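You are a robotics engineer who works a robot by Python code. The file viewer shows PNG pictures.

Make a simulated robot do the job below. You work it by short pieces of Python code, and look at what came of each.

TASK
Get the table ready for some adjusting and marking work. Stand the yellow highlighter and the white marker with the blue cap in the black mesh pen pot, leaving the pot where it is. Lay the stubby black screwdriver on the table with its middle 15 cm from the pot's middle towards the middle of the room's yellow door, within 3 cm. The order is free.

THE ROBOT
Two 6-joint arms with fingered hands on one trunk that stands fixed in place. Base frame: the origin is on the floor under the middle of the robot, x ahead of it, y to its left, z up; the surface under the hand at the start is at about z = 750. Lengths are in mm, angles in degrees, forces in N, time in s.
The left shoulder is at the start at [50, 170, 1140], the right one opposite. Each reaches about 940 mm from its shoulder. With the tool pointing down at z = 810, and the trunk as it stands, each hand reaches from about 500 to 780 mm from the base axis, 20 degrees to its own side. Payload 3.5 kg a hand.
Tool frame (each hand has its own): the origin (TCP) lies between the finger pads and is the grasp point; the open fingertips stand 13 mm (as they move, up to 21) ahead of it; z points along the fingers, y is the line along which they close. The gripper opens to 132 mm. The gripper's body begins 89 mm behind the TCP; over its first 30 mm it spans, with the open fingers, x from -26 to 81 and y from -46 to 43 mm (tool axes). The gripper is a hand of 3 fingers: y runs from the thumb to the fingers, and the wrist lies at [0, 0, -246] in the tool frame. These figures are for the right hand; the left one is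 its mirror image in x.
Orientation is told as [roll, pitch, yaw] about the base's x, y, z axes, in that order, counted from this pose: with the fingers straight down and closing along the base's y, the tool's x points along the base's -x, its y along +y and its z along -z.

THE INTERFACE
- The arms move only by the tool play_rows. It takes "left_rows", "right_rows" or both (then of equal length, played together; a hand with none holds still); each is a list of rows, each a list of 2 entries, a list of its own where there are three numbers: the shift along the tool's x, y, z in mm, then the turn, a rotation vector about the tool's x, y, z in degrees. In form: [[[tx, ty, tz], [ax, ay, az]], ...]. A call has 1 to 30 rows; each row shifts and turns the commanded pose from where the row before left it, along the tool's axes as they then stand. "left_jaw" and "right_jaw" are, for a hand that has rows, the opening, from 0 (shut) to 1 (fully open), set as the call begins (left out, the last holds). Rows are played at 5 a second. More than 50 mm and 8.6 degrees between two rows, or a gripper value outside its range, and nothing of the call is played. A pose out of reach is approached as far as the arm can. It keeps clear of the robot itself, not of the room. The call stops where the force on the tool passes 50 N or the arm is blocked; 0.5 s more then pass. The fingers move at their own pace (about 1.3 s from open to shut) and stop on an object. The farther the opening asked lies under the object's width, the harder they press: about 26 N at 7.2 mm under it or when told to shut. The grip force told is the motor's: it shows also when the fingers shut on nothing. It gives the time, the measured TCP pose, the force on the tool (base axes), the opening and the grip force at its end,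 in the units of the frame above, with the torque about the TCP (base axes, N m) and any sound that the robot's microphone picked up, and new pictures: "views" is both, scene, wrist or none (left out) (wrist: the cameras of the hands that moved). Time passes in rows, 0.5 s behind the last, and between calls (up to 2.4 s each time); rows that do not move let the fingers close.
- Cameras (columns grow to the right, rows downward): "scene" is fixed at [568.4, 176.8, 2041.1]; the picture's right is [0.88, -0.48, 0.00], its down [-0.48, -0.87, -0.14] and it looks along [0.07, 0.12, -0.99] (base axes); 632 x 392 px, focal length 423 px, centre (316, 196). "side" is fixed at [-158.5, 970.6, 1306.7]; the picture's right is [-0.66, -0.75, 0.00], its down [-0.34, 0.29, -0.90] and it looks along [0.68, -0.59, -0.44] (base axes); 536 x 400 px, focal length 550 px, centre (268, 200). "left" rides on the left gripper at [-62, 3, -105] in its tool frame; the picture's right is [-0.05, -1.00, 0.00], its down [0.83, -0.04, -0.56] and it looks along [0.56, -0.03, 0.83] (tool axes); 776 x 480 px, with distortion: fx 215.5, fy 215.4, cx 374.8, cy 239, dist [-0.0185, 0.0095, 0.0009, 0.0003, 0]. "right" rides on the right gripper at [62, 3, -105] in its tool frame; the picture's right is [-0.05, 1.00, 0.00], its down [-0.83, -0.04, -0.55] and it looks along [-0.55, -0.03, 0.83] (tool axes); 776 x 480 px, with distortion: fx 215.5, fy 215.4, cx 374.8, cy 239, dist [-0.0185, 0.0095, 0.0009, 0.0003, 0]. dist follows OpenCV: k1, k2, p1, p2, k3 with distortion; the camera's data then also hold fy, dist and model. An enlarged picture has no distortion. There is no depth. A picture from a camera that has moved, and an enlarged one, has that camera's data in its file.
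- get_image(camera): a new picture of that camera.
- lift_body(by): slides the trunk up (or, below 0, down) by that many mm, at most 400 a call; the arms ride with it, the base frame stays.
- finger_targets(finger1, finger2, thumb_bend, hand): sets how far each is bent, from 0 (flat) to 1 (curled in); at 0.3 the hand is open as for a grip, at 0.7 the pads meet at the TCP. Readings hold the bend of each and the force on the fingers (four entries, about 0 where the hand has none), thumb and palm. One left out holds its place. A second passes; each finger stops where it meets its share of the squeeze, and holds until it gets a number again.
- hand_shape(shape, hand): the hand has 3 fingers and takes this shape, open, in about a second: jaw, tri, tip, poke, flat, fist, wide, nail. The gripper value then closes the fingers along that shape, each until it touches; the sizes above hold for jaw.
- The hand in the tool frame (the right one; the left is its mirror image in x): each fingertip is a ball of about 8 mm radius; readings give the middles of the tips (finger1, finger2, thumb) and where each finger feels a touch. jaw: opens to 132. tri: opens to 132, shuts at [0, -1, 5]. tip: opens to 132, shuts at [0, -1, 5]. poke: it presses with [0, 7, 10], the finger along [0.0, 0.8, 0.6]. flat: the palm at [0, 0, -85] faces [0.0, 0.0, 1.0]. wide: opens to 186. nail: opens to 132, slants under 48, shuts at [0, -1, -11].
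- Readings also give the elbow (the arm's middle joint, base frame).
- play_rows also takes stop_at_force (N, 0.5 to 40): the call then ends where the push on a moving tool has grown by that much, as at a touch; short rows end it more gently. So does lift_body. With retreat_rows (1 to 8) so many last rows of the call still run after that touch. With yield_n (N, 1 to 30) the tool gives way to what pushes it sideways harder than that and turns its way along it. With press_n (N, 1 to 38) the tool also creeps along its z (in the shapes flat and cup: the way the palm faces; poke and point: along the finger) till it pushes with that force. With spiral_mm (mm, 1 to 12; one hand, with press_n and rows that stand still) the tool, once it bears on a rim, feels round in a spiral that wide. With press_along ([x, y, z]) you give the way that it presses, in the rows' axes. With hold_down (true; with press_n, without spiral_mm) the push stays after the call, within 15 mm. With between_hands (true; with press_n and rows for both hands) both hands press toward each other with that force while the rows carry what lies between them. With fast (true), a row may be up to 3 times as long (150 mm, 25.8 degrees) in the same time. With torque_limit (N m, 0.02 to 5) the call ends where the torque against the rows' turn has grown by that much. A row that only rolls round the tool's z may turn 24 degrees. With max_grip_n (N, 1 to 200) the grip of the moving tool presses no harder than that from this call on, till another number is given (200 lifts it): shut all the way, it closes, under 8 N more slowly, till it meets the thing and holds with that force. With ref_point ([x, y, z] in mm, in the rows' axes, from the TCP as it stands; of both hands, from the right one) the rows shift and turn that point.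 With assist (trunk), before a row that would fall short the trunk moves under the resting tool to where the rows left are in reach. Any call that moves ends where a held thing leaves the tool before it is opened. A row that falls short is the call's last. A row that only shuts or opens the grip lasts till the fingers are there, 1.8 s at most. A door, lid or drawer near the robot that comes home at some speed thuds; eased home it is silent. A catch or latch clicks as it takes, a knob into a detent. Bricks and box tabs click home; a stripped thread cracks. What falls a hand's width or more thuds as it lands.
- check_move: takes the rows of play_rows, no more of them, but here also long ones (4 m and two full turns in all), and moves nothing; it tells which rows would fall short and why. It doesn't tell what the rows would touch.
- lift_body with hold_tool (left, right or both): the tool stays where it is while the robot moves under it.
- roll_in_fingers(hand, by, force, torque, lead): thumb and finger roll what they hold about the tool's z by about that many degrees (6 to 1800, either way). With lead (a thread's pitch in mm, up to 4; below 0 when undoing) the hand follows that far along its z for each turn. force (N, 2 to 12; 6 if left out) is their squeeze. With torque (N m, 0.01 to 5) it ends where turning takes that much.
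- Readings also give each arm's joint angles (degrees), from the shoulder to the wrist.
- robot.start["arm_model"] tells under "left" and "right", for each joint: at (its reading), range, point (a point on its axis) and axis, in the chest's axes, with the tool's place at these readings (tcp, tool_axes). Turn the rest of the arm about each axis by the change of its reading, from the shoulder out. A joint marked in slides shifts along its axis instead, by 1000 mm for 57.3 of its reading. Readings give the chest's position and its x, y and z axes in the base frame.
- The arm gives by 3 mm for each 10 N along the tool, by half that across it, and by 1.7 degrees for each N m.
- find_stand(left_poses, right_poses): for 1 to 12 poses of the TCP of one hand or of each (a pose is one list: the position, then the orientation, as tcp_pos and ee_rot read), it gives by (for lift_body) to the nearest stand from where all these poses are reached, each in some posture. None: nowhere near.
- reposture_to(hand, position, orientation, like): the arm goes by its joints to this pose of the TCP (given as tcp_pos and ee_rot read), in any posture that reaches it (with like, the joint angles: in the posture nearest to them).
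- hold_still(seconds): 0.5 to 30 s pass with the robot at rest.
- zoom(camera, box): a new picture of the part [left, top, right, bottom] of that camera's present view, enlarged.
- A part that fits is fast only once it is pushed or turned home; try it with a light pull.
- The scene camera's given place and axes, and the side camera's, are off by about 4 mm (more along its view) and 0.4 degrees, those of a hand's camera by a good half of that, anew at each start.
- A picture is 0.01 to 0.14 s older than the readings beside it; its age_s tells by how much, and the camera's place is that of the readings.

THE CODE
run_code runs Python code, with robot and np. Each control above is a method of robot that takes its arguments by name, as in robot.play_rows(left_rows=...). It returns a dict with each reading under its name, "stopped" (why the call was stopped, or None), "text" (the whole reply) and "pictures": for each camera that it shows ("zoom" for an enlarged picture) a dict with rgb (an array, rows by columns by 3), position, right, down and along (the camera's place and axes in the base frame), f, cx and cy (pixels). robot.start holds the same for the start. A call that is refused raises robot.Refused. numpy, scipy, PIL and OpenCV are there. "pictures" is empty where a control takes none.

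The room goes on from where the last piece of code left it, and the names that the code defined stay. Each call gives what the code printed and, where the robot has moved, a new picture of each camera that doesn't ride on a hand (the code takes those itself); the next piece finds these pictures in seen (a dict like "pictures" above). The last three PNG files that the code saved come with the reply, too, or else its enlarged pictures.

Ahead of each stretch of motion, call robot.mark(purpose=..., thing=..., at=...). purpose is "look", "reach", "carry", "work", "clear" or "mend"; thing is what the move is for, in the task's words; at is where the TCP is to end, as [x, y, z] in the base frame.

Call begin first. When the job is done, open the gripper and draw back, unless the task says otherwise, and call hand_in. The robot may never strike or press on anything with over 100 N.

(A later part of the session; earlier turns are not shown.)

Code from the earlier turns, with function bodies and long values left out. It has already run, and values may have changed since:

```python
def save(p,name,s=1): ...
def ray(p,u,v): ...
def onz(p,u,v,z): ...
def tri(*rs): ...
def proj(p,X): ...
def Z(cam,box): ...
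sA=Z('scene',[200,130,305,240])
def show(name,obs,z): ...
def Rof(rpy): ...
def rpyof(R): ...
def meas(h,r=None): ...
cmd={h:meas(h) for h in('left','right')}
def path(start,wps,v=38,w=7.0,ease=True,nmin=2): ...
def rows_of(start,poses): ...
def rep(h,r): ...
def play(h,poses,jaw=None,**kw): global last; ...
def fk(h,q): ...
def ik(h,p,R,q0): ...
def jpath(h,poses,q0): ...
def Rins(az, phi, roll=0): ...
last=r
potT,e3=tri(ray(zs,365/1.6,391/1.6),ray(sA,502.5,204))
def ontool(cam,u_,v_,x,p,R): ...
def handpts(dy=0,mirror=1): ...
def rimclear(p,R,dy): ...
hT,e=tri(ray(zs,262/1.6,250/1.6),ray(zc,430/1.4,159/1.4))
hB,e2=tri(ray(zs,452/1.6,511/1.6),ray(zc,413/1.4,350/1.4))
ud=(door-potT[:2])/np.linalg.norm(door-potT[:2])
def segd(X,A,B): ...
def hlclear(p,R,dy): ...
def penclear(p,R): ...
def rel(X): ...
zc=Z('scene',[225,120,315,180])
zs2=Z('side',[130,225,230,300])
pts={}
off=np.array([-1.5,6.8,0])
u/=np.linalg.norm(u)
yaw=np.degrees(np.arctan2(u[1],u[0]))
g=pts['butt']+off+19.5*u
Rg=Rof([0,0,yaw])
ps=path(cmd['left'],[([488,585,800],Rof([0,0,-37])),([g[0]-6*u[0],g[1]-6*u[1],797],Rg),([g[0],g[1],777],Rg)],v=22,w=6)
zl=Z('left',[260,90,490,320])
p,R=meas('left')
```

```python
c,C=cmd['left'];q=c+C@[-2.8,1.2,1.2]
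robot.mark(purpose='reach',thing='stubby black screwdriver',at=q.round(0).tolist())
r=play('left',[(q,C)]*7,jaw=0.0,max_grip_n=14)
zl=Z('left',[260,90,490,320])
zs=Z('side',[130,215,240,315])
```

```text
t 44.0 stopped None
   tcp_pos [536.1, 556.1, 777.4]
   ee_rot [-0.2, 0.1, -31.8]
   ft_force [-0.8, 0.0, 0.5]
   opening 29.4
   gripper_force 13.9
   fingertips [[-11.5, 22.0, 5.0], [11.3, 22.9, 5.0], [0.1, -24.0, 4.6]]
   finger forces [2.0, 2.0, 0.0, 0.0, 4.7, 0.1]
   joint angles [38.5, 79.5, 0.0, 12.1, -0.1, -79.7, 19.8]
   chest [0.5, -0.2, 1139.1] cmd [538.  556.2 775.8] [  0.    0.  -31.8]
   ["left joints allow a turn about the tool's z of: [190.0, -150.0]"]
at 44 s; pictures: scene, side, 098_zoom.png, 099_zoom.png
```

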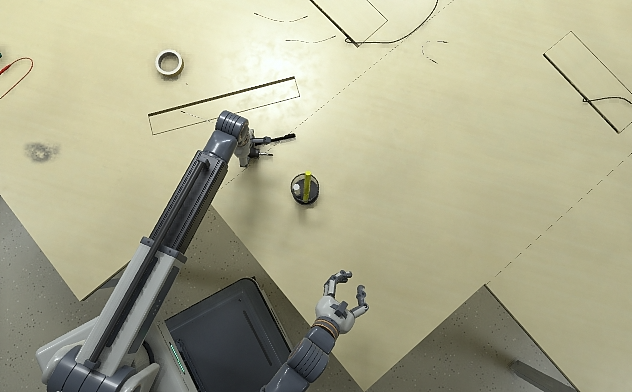

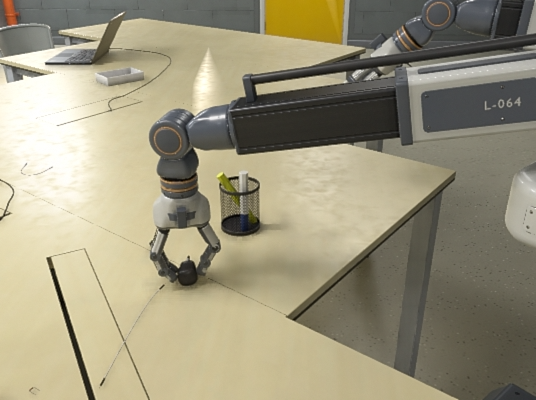

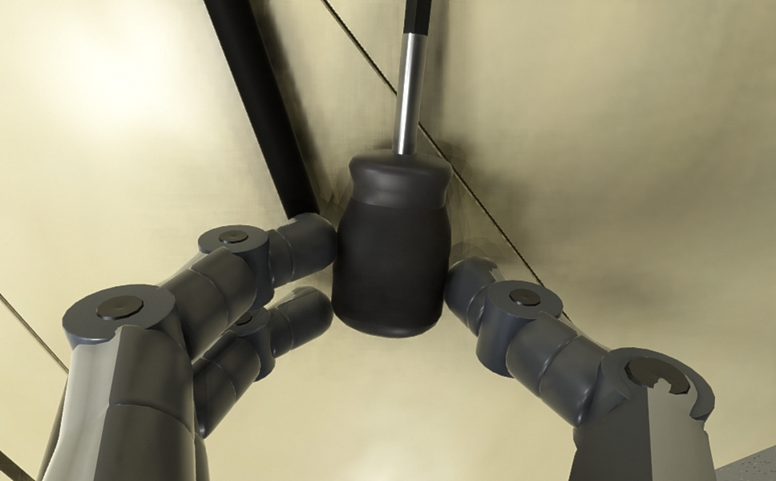

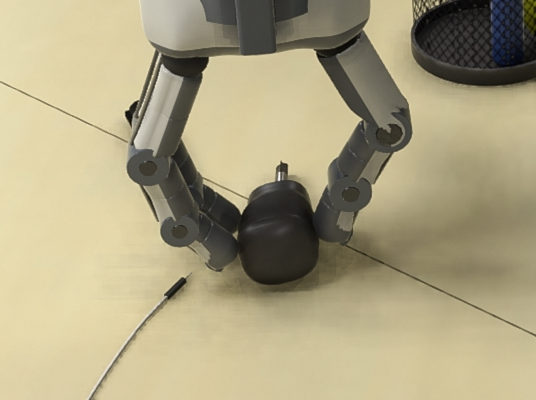

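```python
zG=last['left_tcp_pos'][2]
c,C=cmd['left']
robot.mark(purpose='carry',thing='stubby black screwdriver',at=[714,268,777])
r=play('left',[(c,C)]+path(cmd['left'],[(c+[0,0,40],C)],v=16))
zl=Z('left',[260,90,490,320])
zs=Z('side',[130,200,240,300])
```

```text
t 45.6 stopped None
   tcp_pos [537.8, 555.9, 816.8]
   ee_rot [-0.2, 0.2, -31.8]
   ft_force [-0.7, -0.1, -0.5]
   opening 28.6
   gripper_force 14.0
   fingertips [[-11.5, 22.0, 5.0], [11.3, 22.9, 5.0], [0.1, -21.6, 3.7]]
   finger forces [5.2, 6.3, 0.0, 0.1, 12.3, 0.0]
   joint angles [38.3, 83.2, 0.0, 11.8, -0.1, -83.4, 19.9]
   chest [0.6, -0.1, 1139.1] cmd [538.  556.2 815.8] [  0.    0.  -31.8]
   ["left joints allow a turn about the tool's z of: [190.0, -150.0]"]
at 46 s; pictures: scene, side, 102_zoom.png, 103_zoom.png
```

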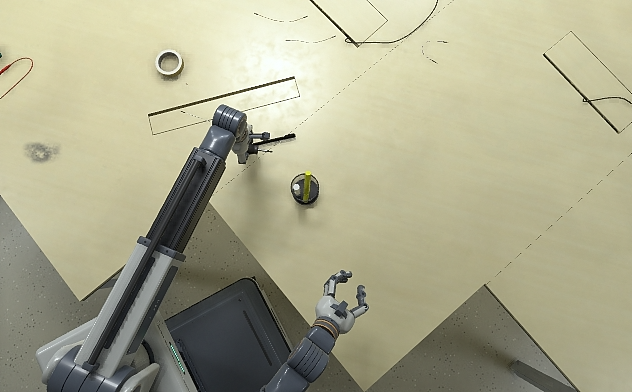

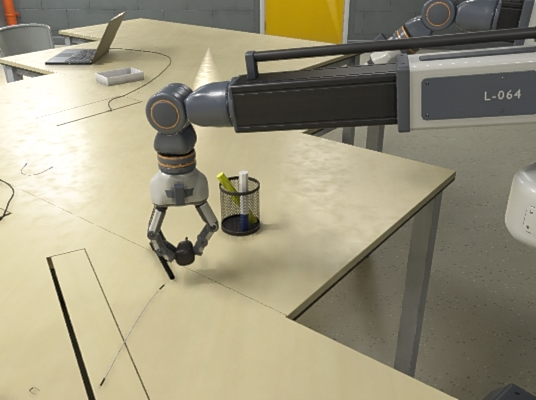

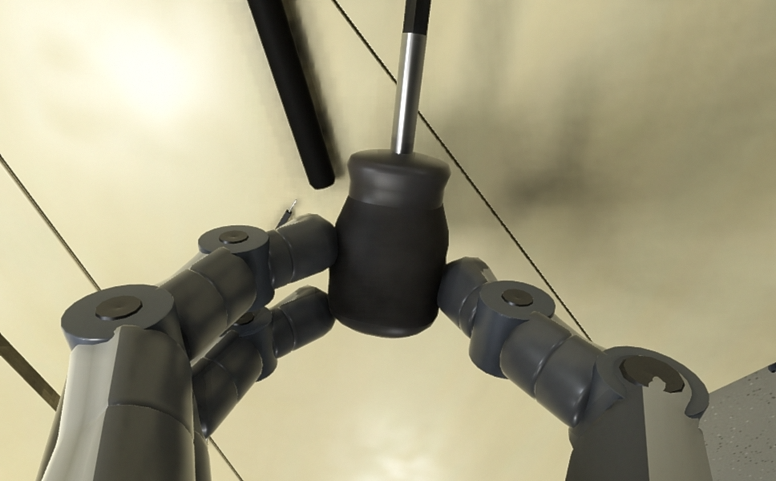

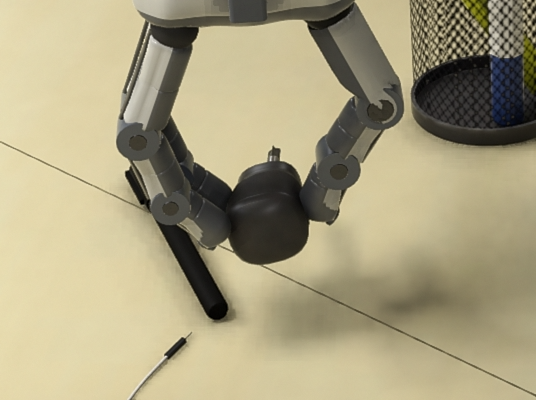

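```python
c,C=cmd['left']
T=np.array([717.,267.5])
ps=path(cmd['left'],[([548,532,905],C),([615,420,945],C),([690,300,930],C),([T[0],T[1],850],C),([T[0],T[1],787],C)],v=34)
mT=np.array([609,372,884.]);mBt=np.array([612,370,755.])
def cl(p,R):
    S=[(p+R@[x,0,10+max(0,-x)*0.13],20 if x>-32 else 4) for x in np.linspace(-76,10,20)]+[(p+R@q,rad) for q,rad in handpts(9)]
    return round(min(min(segd(X,hB,hT)-9,segd(X,mBt,mT)-10,np.hypot(max(0,np.hypot(*(X-potT)[:2])-41),max(0,X[2]-potT[2])))-rad for X,rad in S))
full=[cmd['left']]+ps
print([min(cl(a[0]*(1-s)+b[0]*s,b[1]) for s in(0.33,0.66,1)) for a,b in zip(full[:-1],full[1:])])
ck=robot.check_move(left_rows=rows_of(cmd['left'],ps))['text'];print(ck)
assert 'every row is in reach' in ck
assert min(cl(*q) for q in ps)>20
r=play('left',ps)
zl=Z('left',[260,20,490,320])
zs=Z('side',[200,110,320,240])
zc=Z('scene',[280,150,400,240])
```

```text
[114, 110, 103, 94, 76, 57, 46, 35, 28, 26, 31, 50, 57, 53, 52, 55, 55, 55]
every row is in reach
left fingertips at the last pose, as now bent (base frame): [[738.0, 279.0, 783.0], [718.0, 293.0, 783.0], [704.0, 248.0, 784.0]]
t 49.6 stopped None
   tcp_pos [717.5, 268.1, 787.4]
   ee_rot [-0.2, -0.1, -31.7]
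   ft_force [0.3, -0.2, -0.3]
   opening 28.4
   gripper_force 14.1
   fingertips [[-11.5, 22.0, 5.0], [11.3, 22.9, 5.0], [0.1, -21.6, 3.7]]
   finger forces [5.2, 6.2, 0.0, 0.0, 12.1, 0.1]
   joint angles [8.4, 81.2, 0.0, 15.0, 0.2, -81.2, 49.8]
   chest [0.9, -0.6, 1139.2] cmd [717.  267.5 787. ] [  0.    0.  -31.8]
   ["left joints allow a turn about the tool's z of: [220.0, -120.0]"]
at 50 s; pictures: scene, side, 107_zoom.png, 108_zoom.png, 109_zoom.png
```

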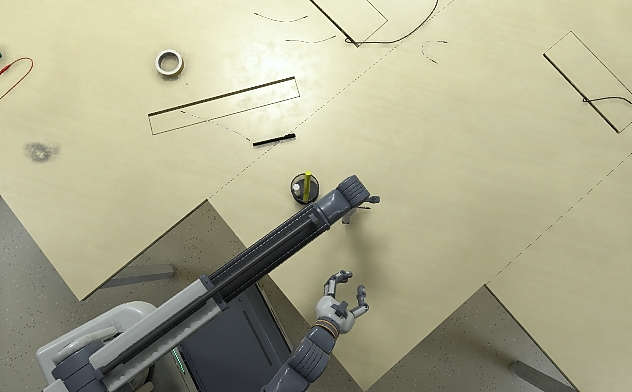

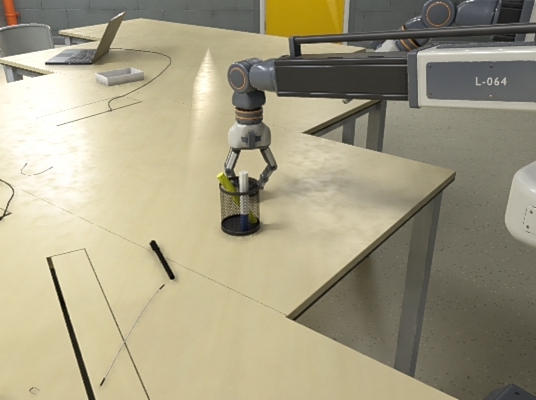

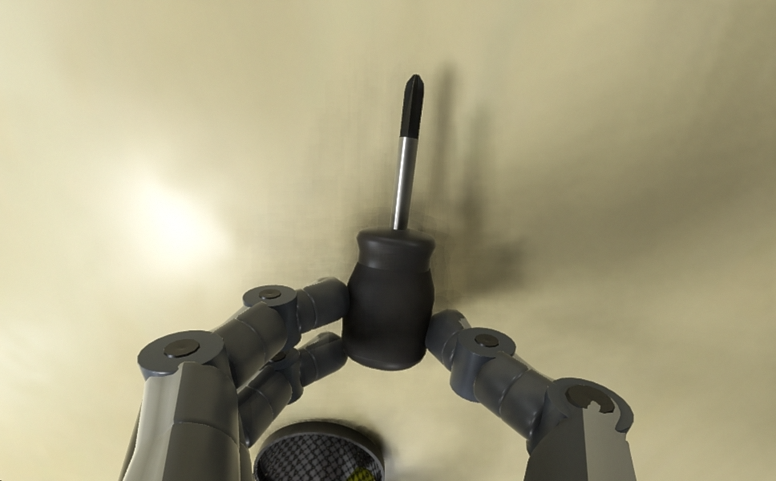

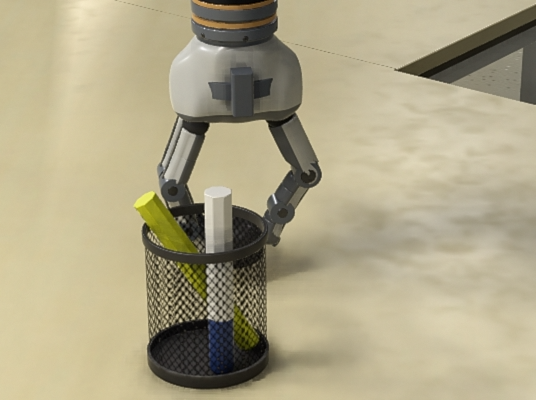

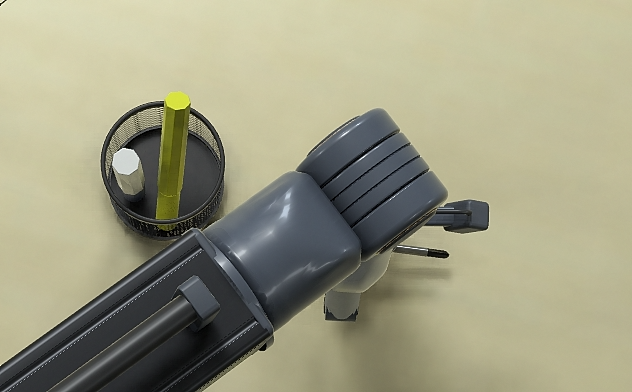

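```python
tp=onz(zc,449,255,769);ud3=np.r_[ud,0];dirs=np.array([np.cos(np.radians(-35)),np.sin(np.radians(-35)),0])
print('tip',tp,'middle',tp-47*dirs,'target',potT[:2]+150*ud)
c,C=cmd['left']
ps=[(c-[0,0,d],C) for d in(3.5,7,9,10.5,11.5,12.5)]
r=play('left',ps,stop_at_force=2.5)
zl=Z('left',[260,20,490,320])
```

```text
tip [779.5 219.1 769. ] middle [741.  246.1 769. ] target [736.4 252. ]
t 51.3 stopped stopped in row 6 (left hand): the force on the tool changed by as much as was asked; the commanded pose now lies on the row's line, as far along as the tool got
   tcp_pos [716.0, 266.7, 776.6]
   ee_rot [-0.2, -0.1, -31.7]
   ft_force [-0.7, -0.2, 0.8]
   opening 28.4
   gripper_force 14.1
   fingertips [[-11.5, 22.0, 5.0], [11.3, 22.9, 5.0], [0.1, -21.6, 3.7]]
   finger forces [5.2, 6.4, 0.0, 0.1, 12.5, 0.0]
   joint angles [8.4, 80.3, 0.0, 15.0, 0.2, -80.3, 49.8]
   chest [0.7, -0.6, 1139.1] cmd [716.  266.7 776.6] [ -0.2  -0.1 -31.7]
   ["left joints allow a turn about the tool's z of: [220.0, -120.0]", "stopped in row 6 (left hand): the force on the tool changed by as much as was asked; the commanded pose now lies on the row's line, as far along as the tool got"]
at 51 s; pictures: scene, side, 112_zoom.png
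```

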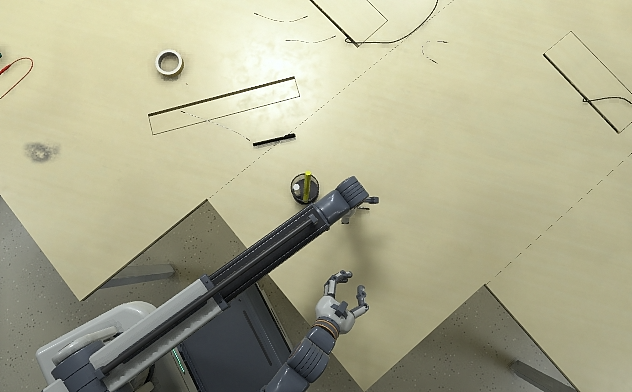

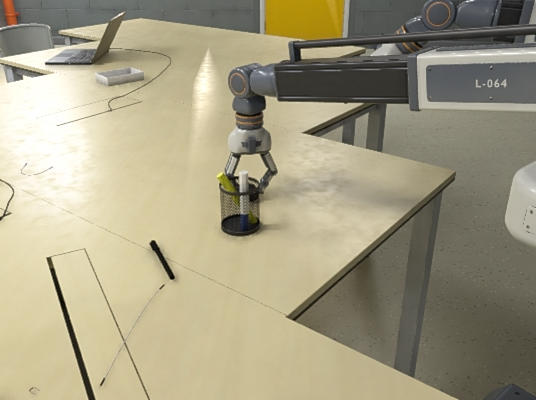

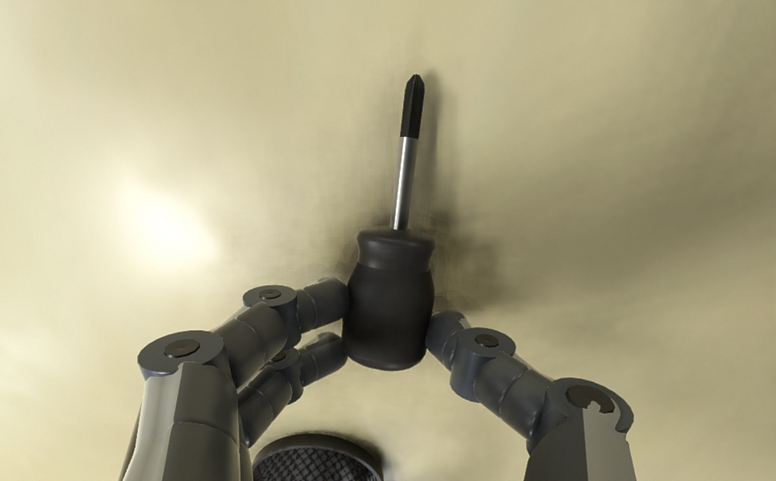

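```python
c,C=cmd['left']
endp=np.array([480.,480,1030])
ps=[(c,C)]*3+path(cmd['left'],[(c+[0,0,70],C),(c+[-22,18,190],C),(endp,C)],v=38)
ck=robot.check_move(left_rows=rows_of(cmd['left'],ps))['text'];print(ck)
assert 'every row is in reach' in ck
robot.mark(purpose='clear',thing='stubby black screwdriver',at=endp.tolist())
r=robot.play_rows(left_rows=rows_of(cmd['left'],ps),right_rows=[[[0,0,0],[0,0,0]]]*len(ps),left_jaw=1.0,right_jaw=1.0);last=r
cmd['left']=ps[-1];rep('left',r)
zc=Z('scene',[275,160,395,235]);save(zc,'c.png',1.6)
zs=Z('side',[195,150,305,245]);save(zs,'s.png',1.6)
```

```text
every row is in reach
left fingertips at the last pose, as now bent (base frame): [[501.0, 492.0, 1026.0], [482.0, 506.0, 1026.0], [468.0, 461.0, 1027.0]]
t 57.1 stopped None
   tcp_pos [481.8, 478.6, 1031.2]
   ee_rot [-0.2, -0.2, -31.7]
   ft_force [-0.3, -0.6, 0.3]
   opening 130.3
   gripper_force 0.1
   fingertips [[-11.6, 74.2, 5.3], [12.4, 73.8, 5.4], [-0.7, -74.6, 3.6]]
   finger forces [0.0, 0.0, 0.1, 0.0, 0.0, 0.1]
   joint angles [35.7, 104.8, 0.0, 7.3, 0.3, -104.8, 22.5]
   chest [0.5, -0.3, 1139.2] cmd [ 480.  480. 1030.] [ -0.2  -0.1 -31.7]
   ["left joints allow a turn about the tool's z of: [190.0, -150.0]", "right joints allow a turn about the tool's z of: [260.0, -80.0]"]
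at 57 s; pictures: scene, side, c.png, s.png
```

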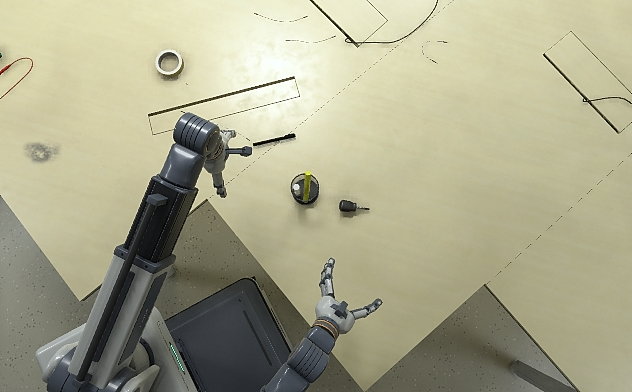

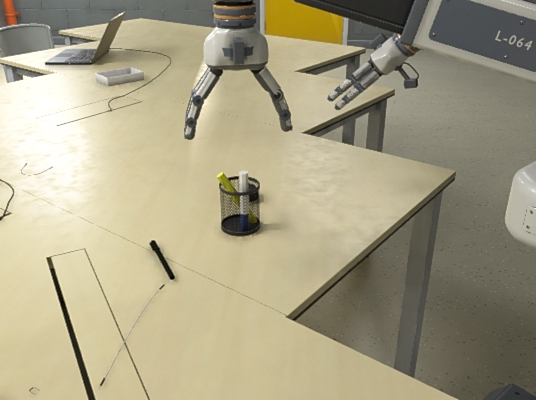

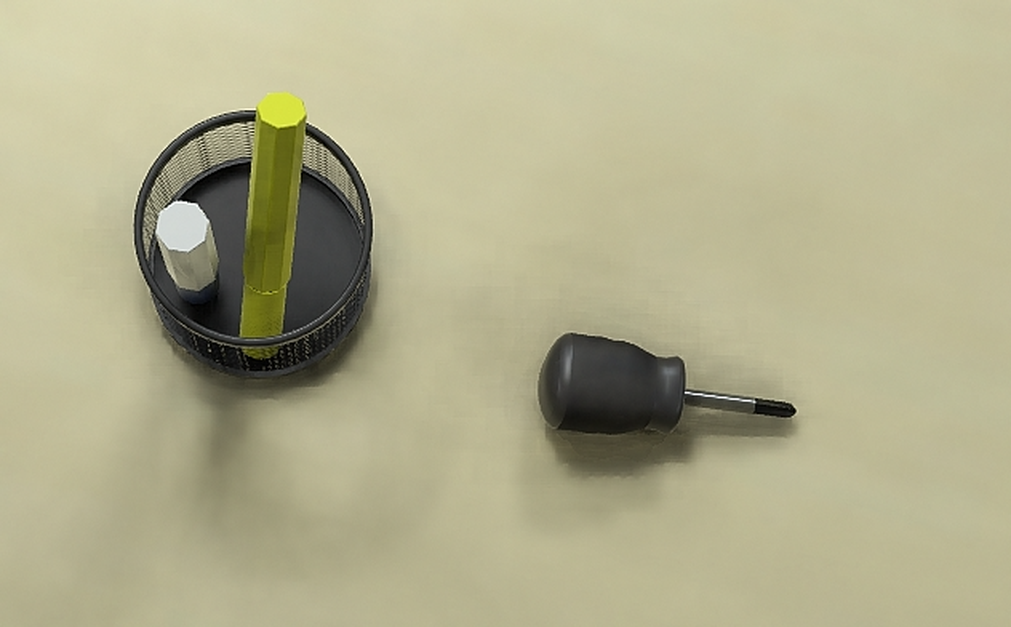

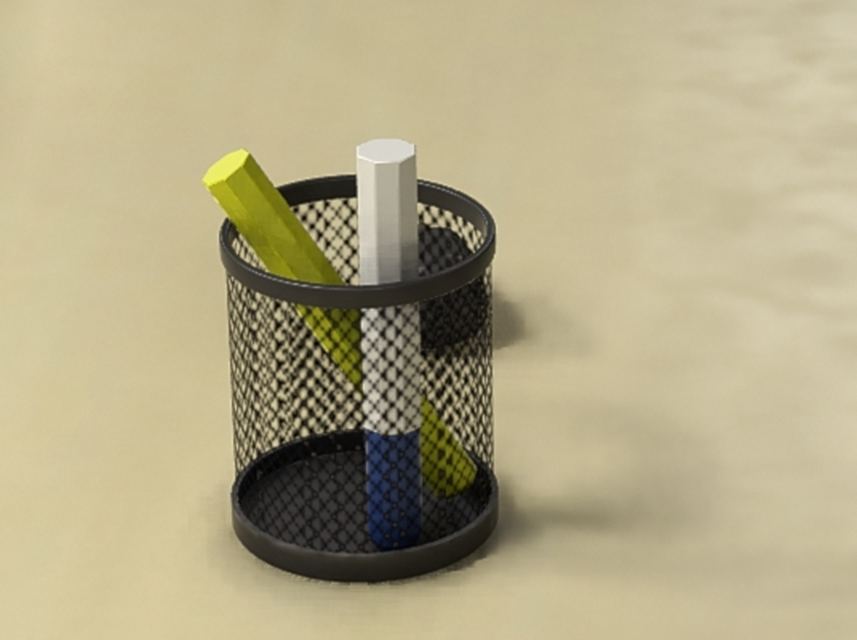

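```python
pc=onz(zc,254/1.6,229/1.6,846.6);bu=onz(zc,538/1.6,380/1.6,768);tp=onz(zc,796/1.6,410/1.6,758);mid=(bu+tp)/2
print('pot now',pc,'at start',onz(sA,502.5,204,846.6))
print('middle',mid,'dist',np.linalg.norm((mid-pc)[:2]),'bearing',np.degrees(np.arctan2(*(mid-pc)[1::-1])),'miss',np.linalg.norm(mid[:2]-pc[:2]-150*ud))
zf=Z('scene',[200,130,305,240])
```

```text
pot now [632.1 359.4 846.6] at start [632.1 359.9 846.6]
middle [739.3 246.4 763. ] dist 155.81764452663754 bearing -46.52480761382716 miss 6.140744226631535
at 57 s; pictures: 119_zoom.png
```

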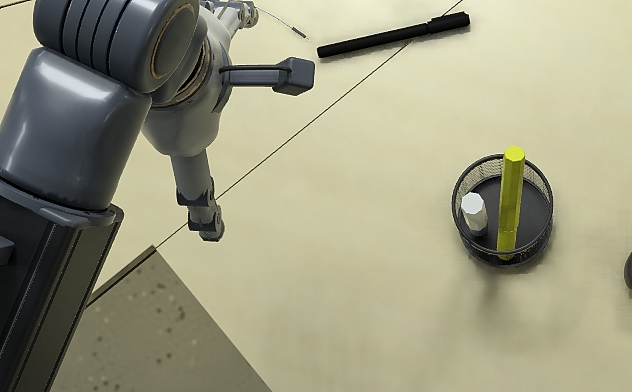

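Request:
hand_in()

```text
Handed in.
```

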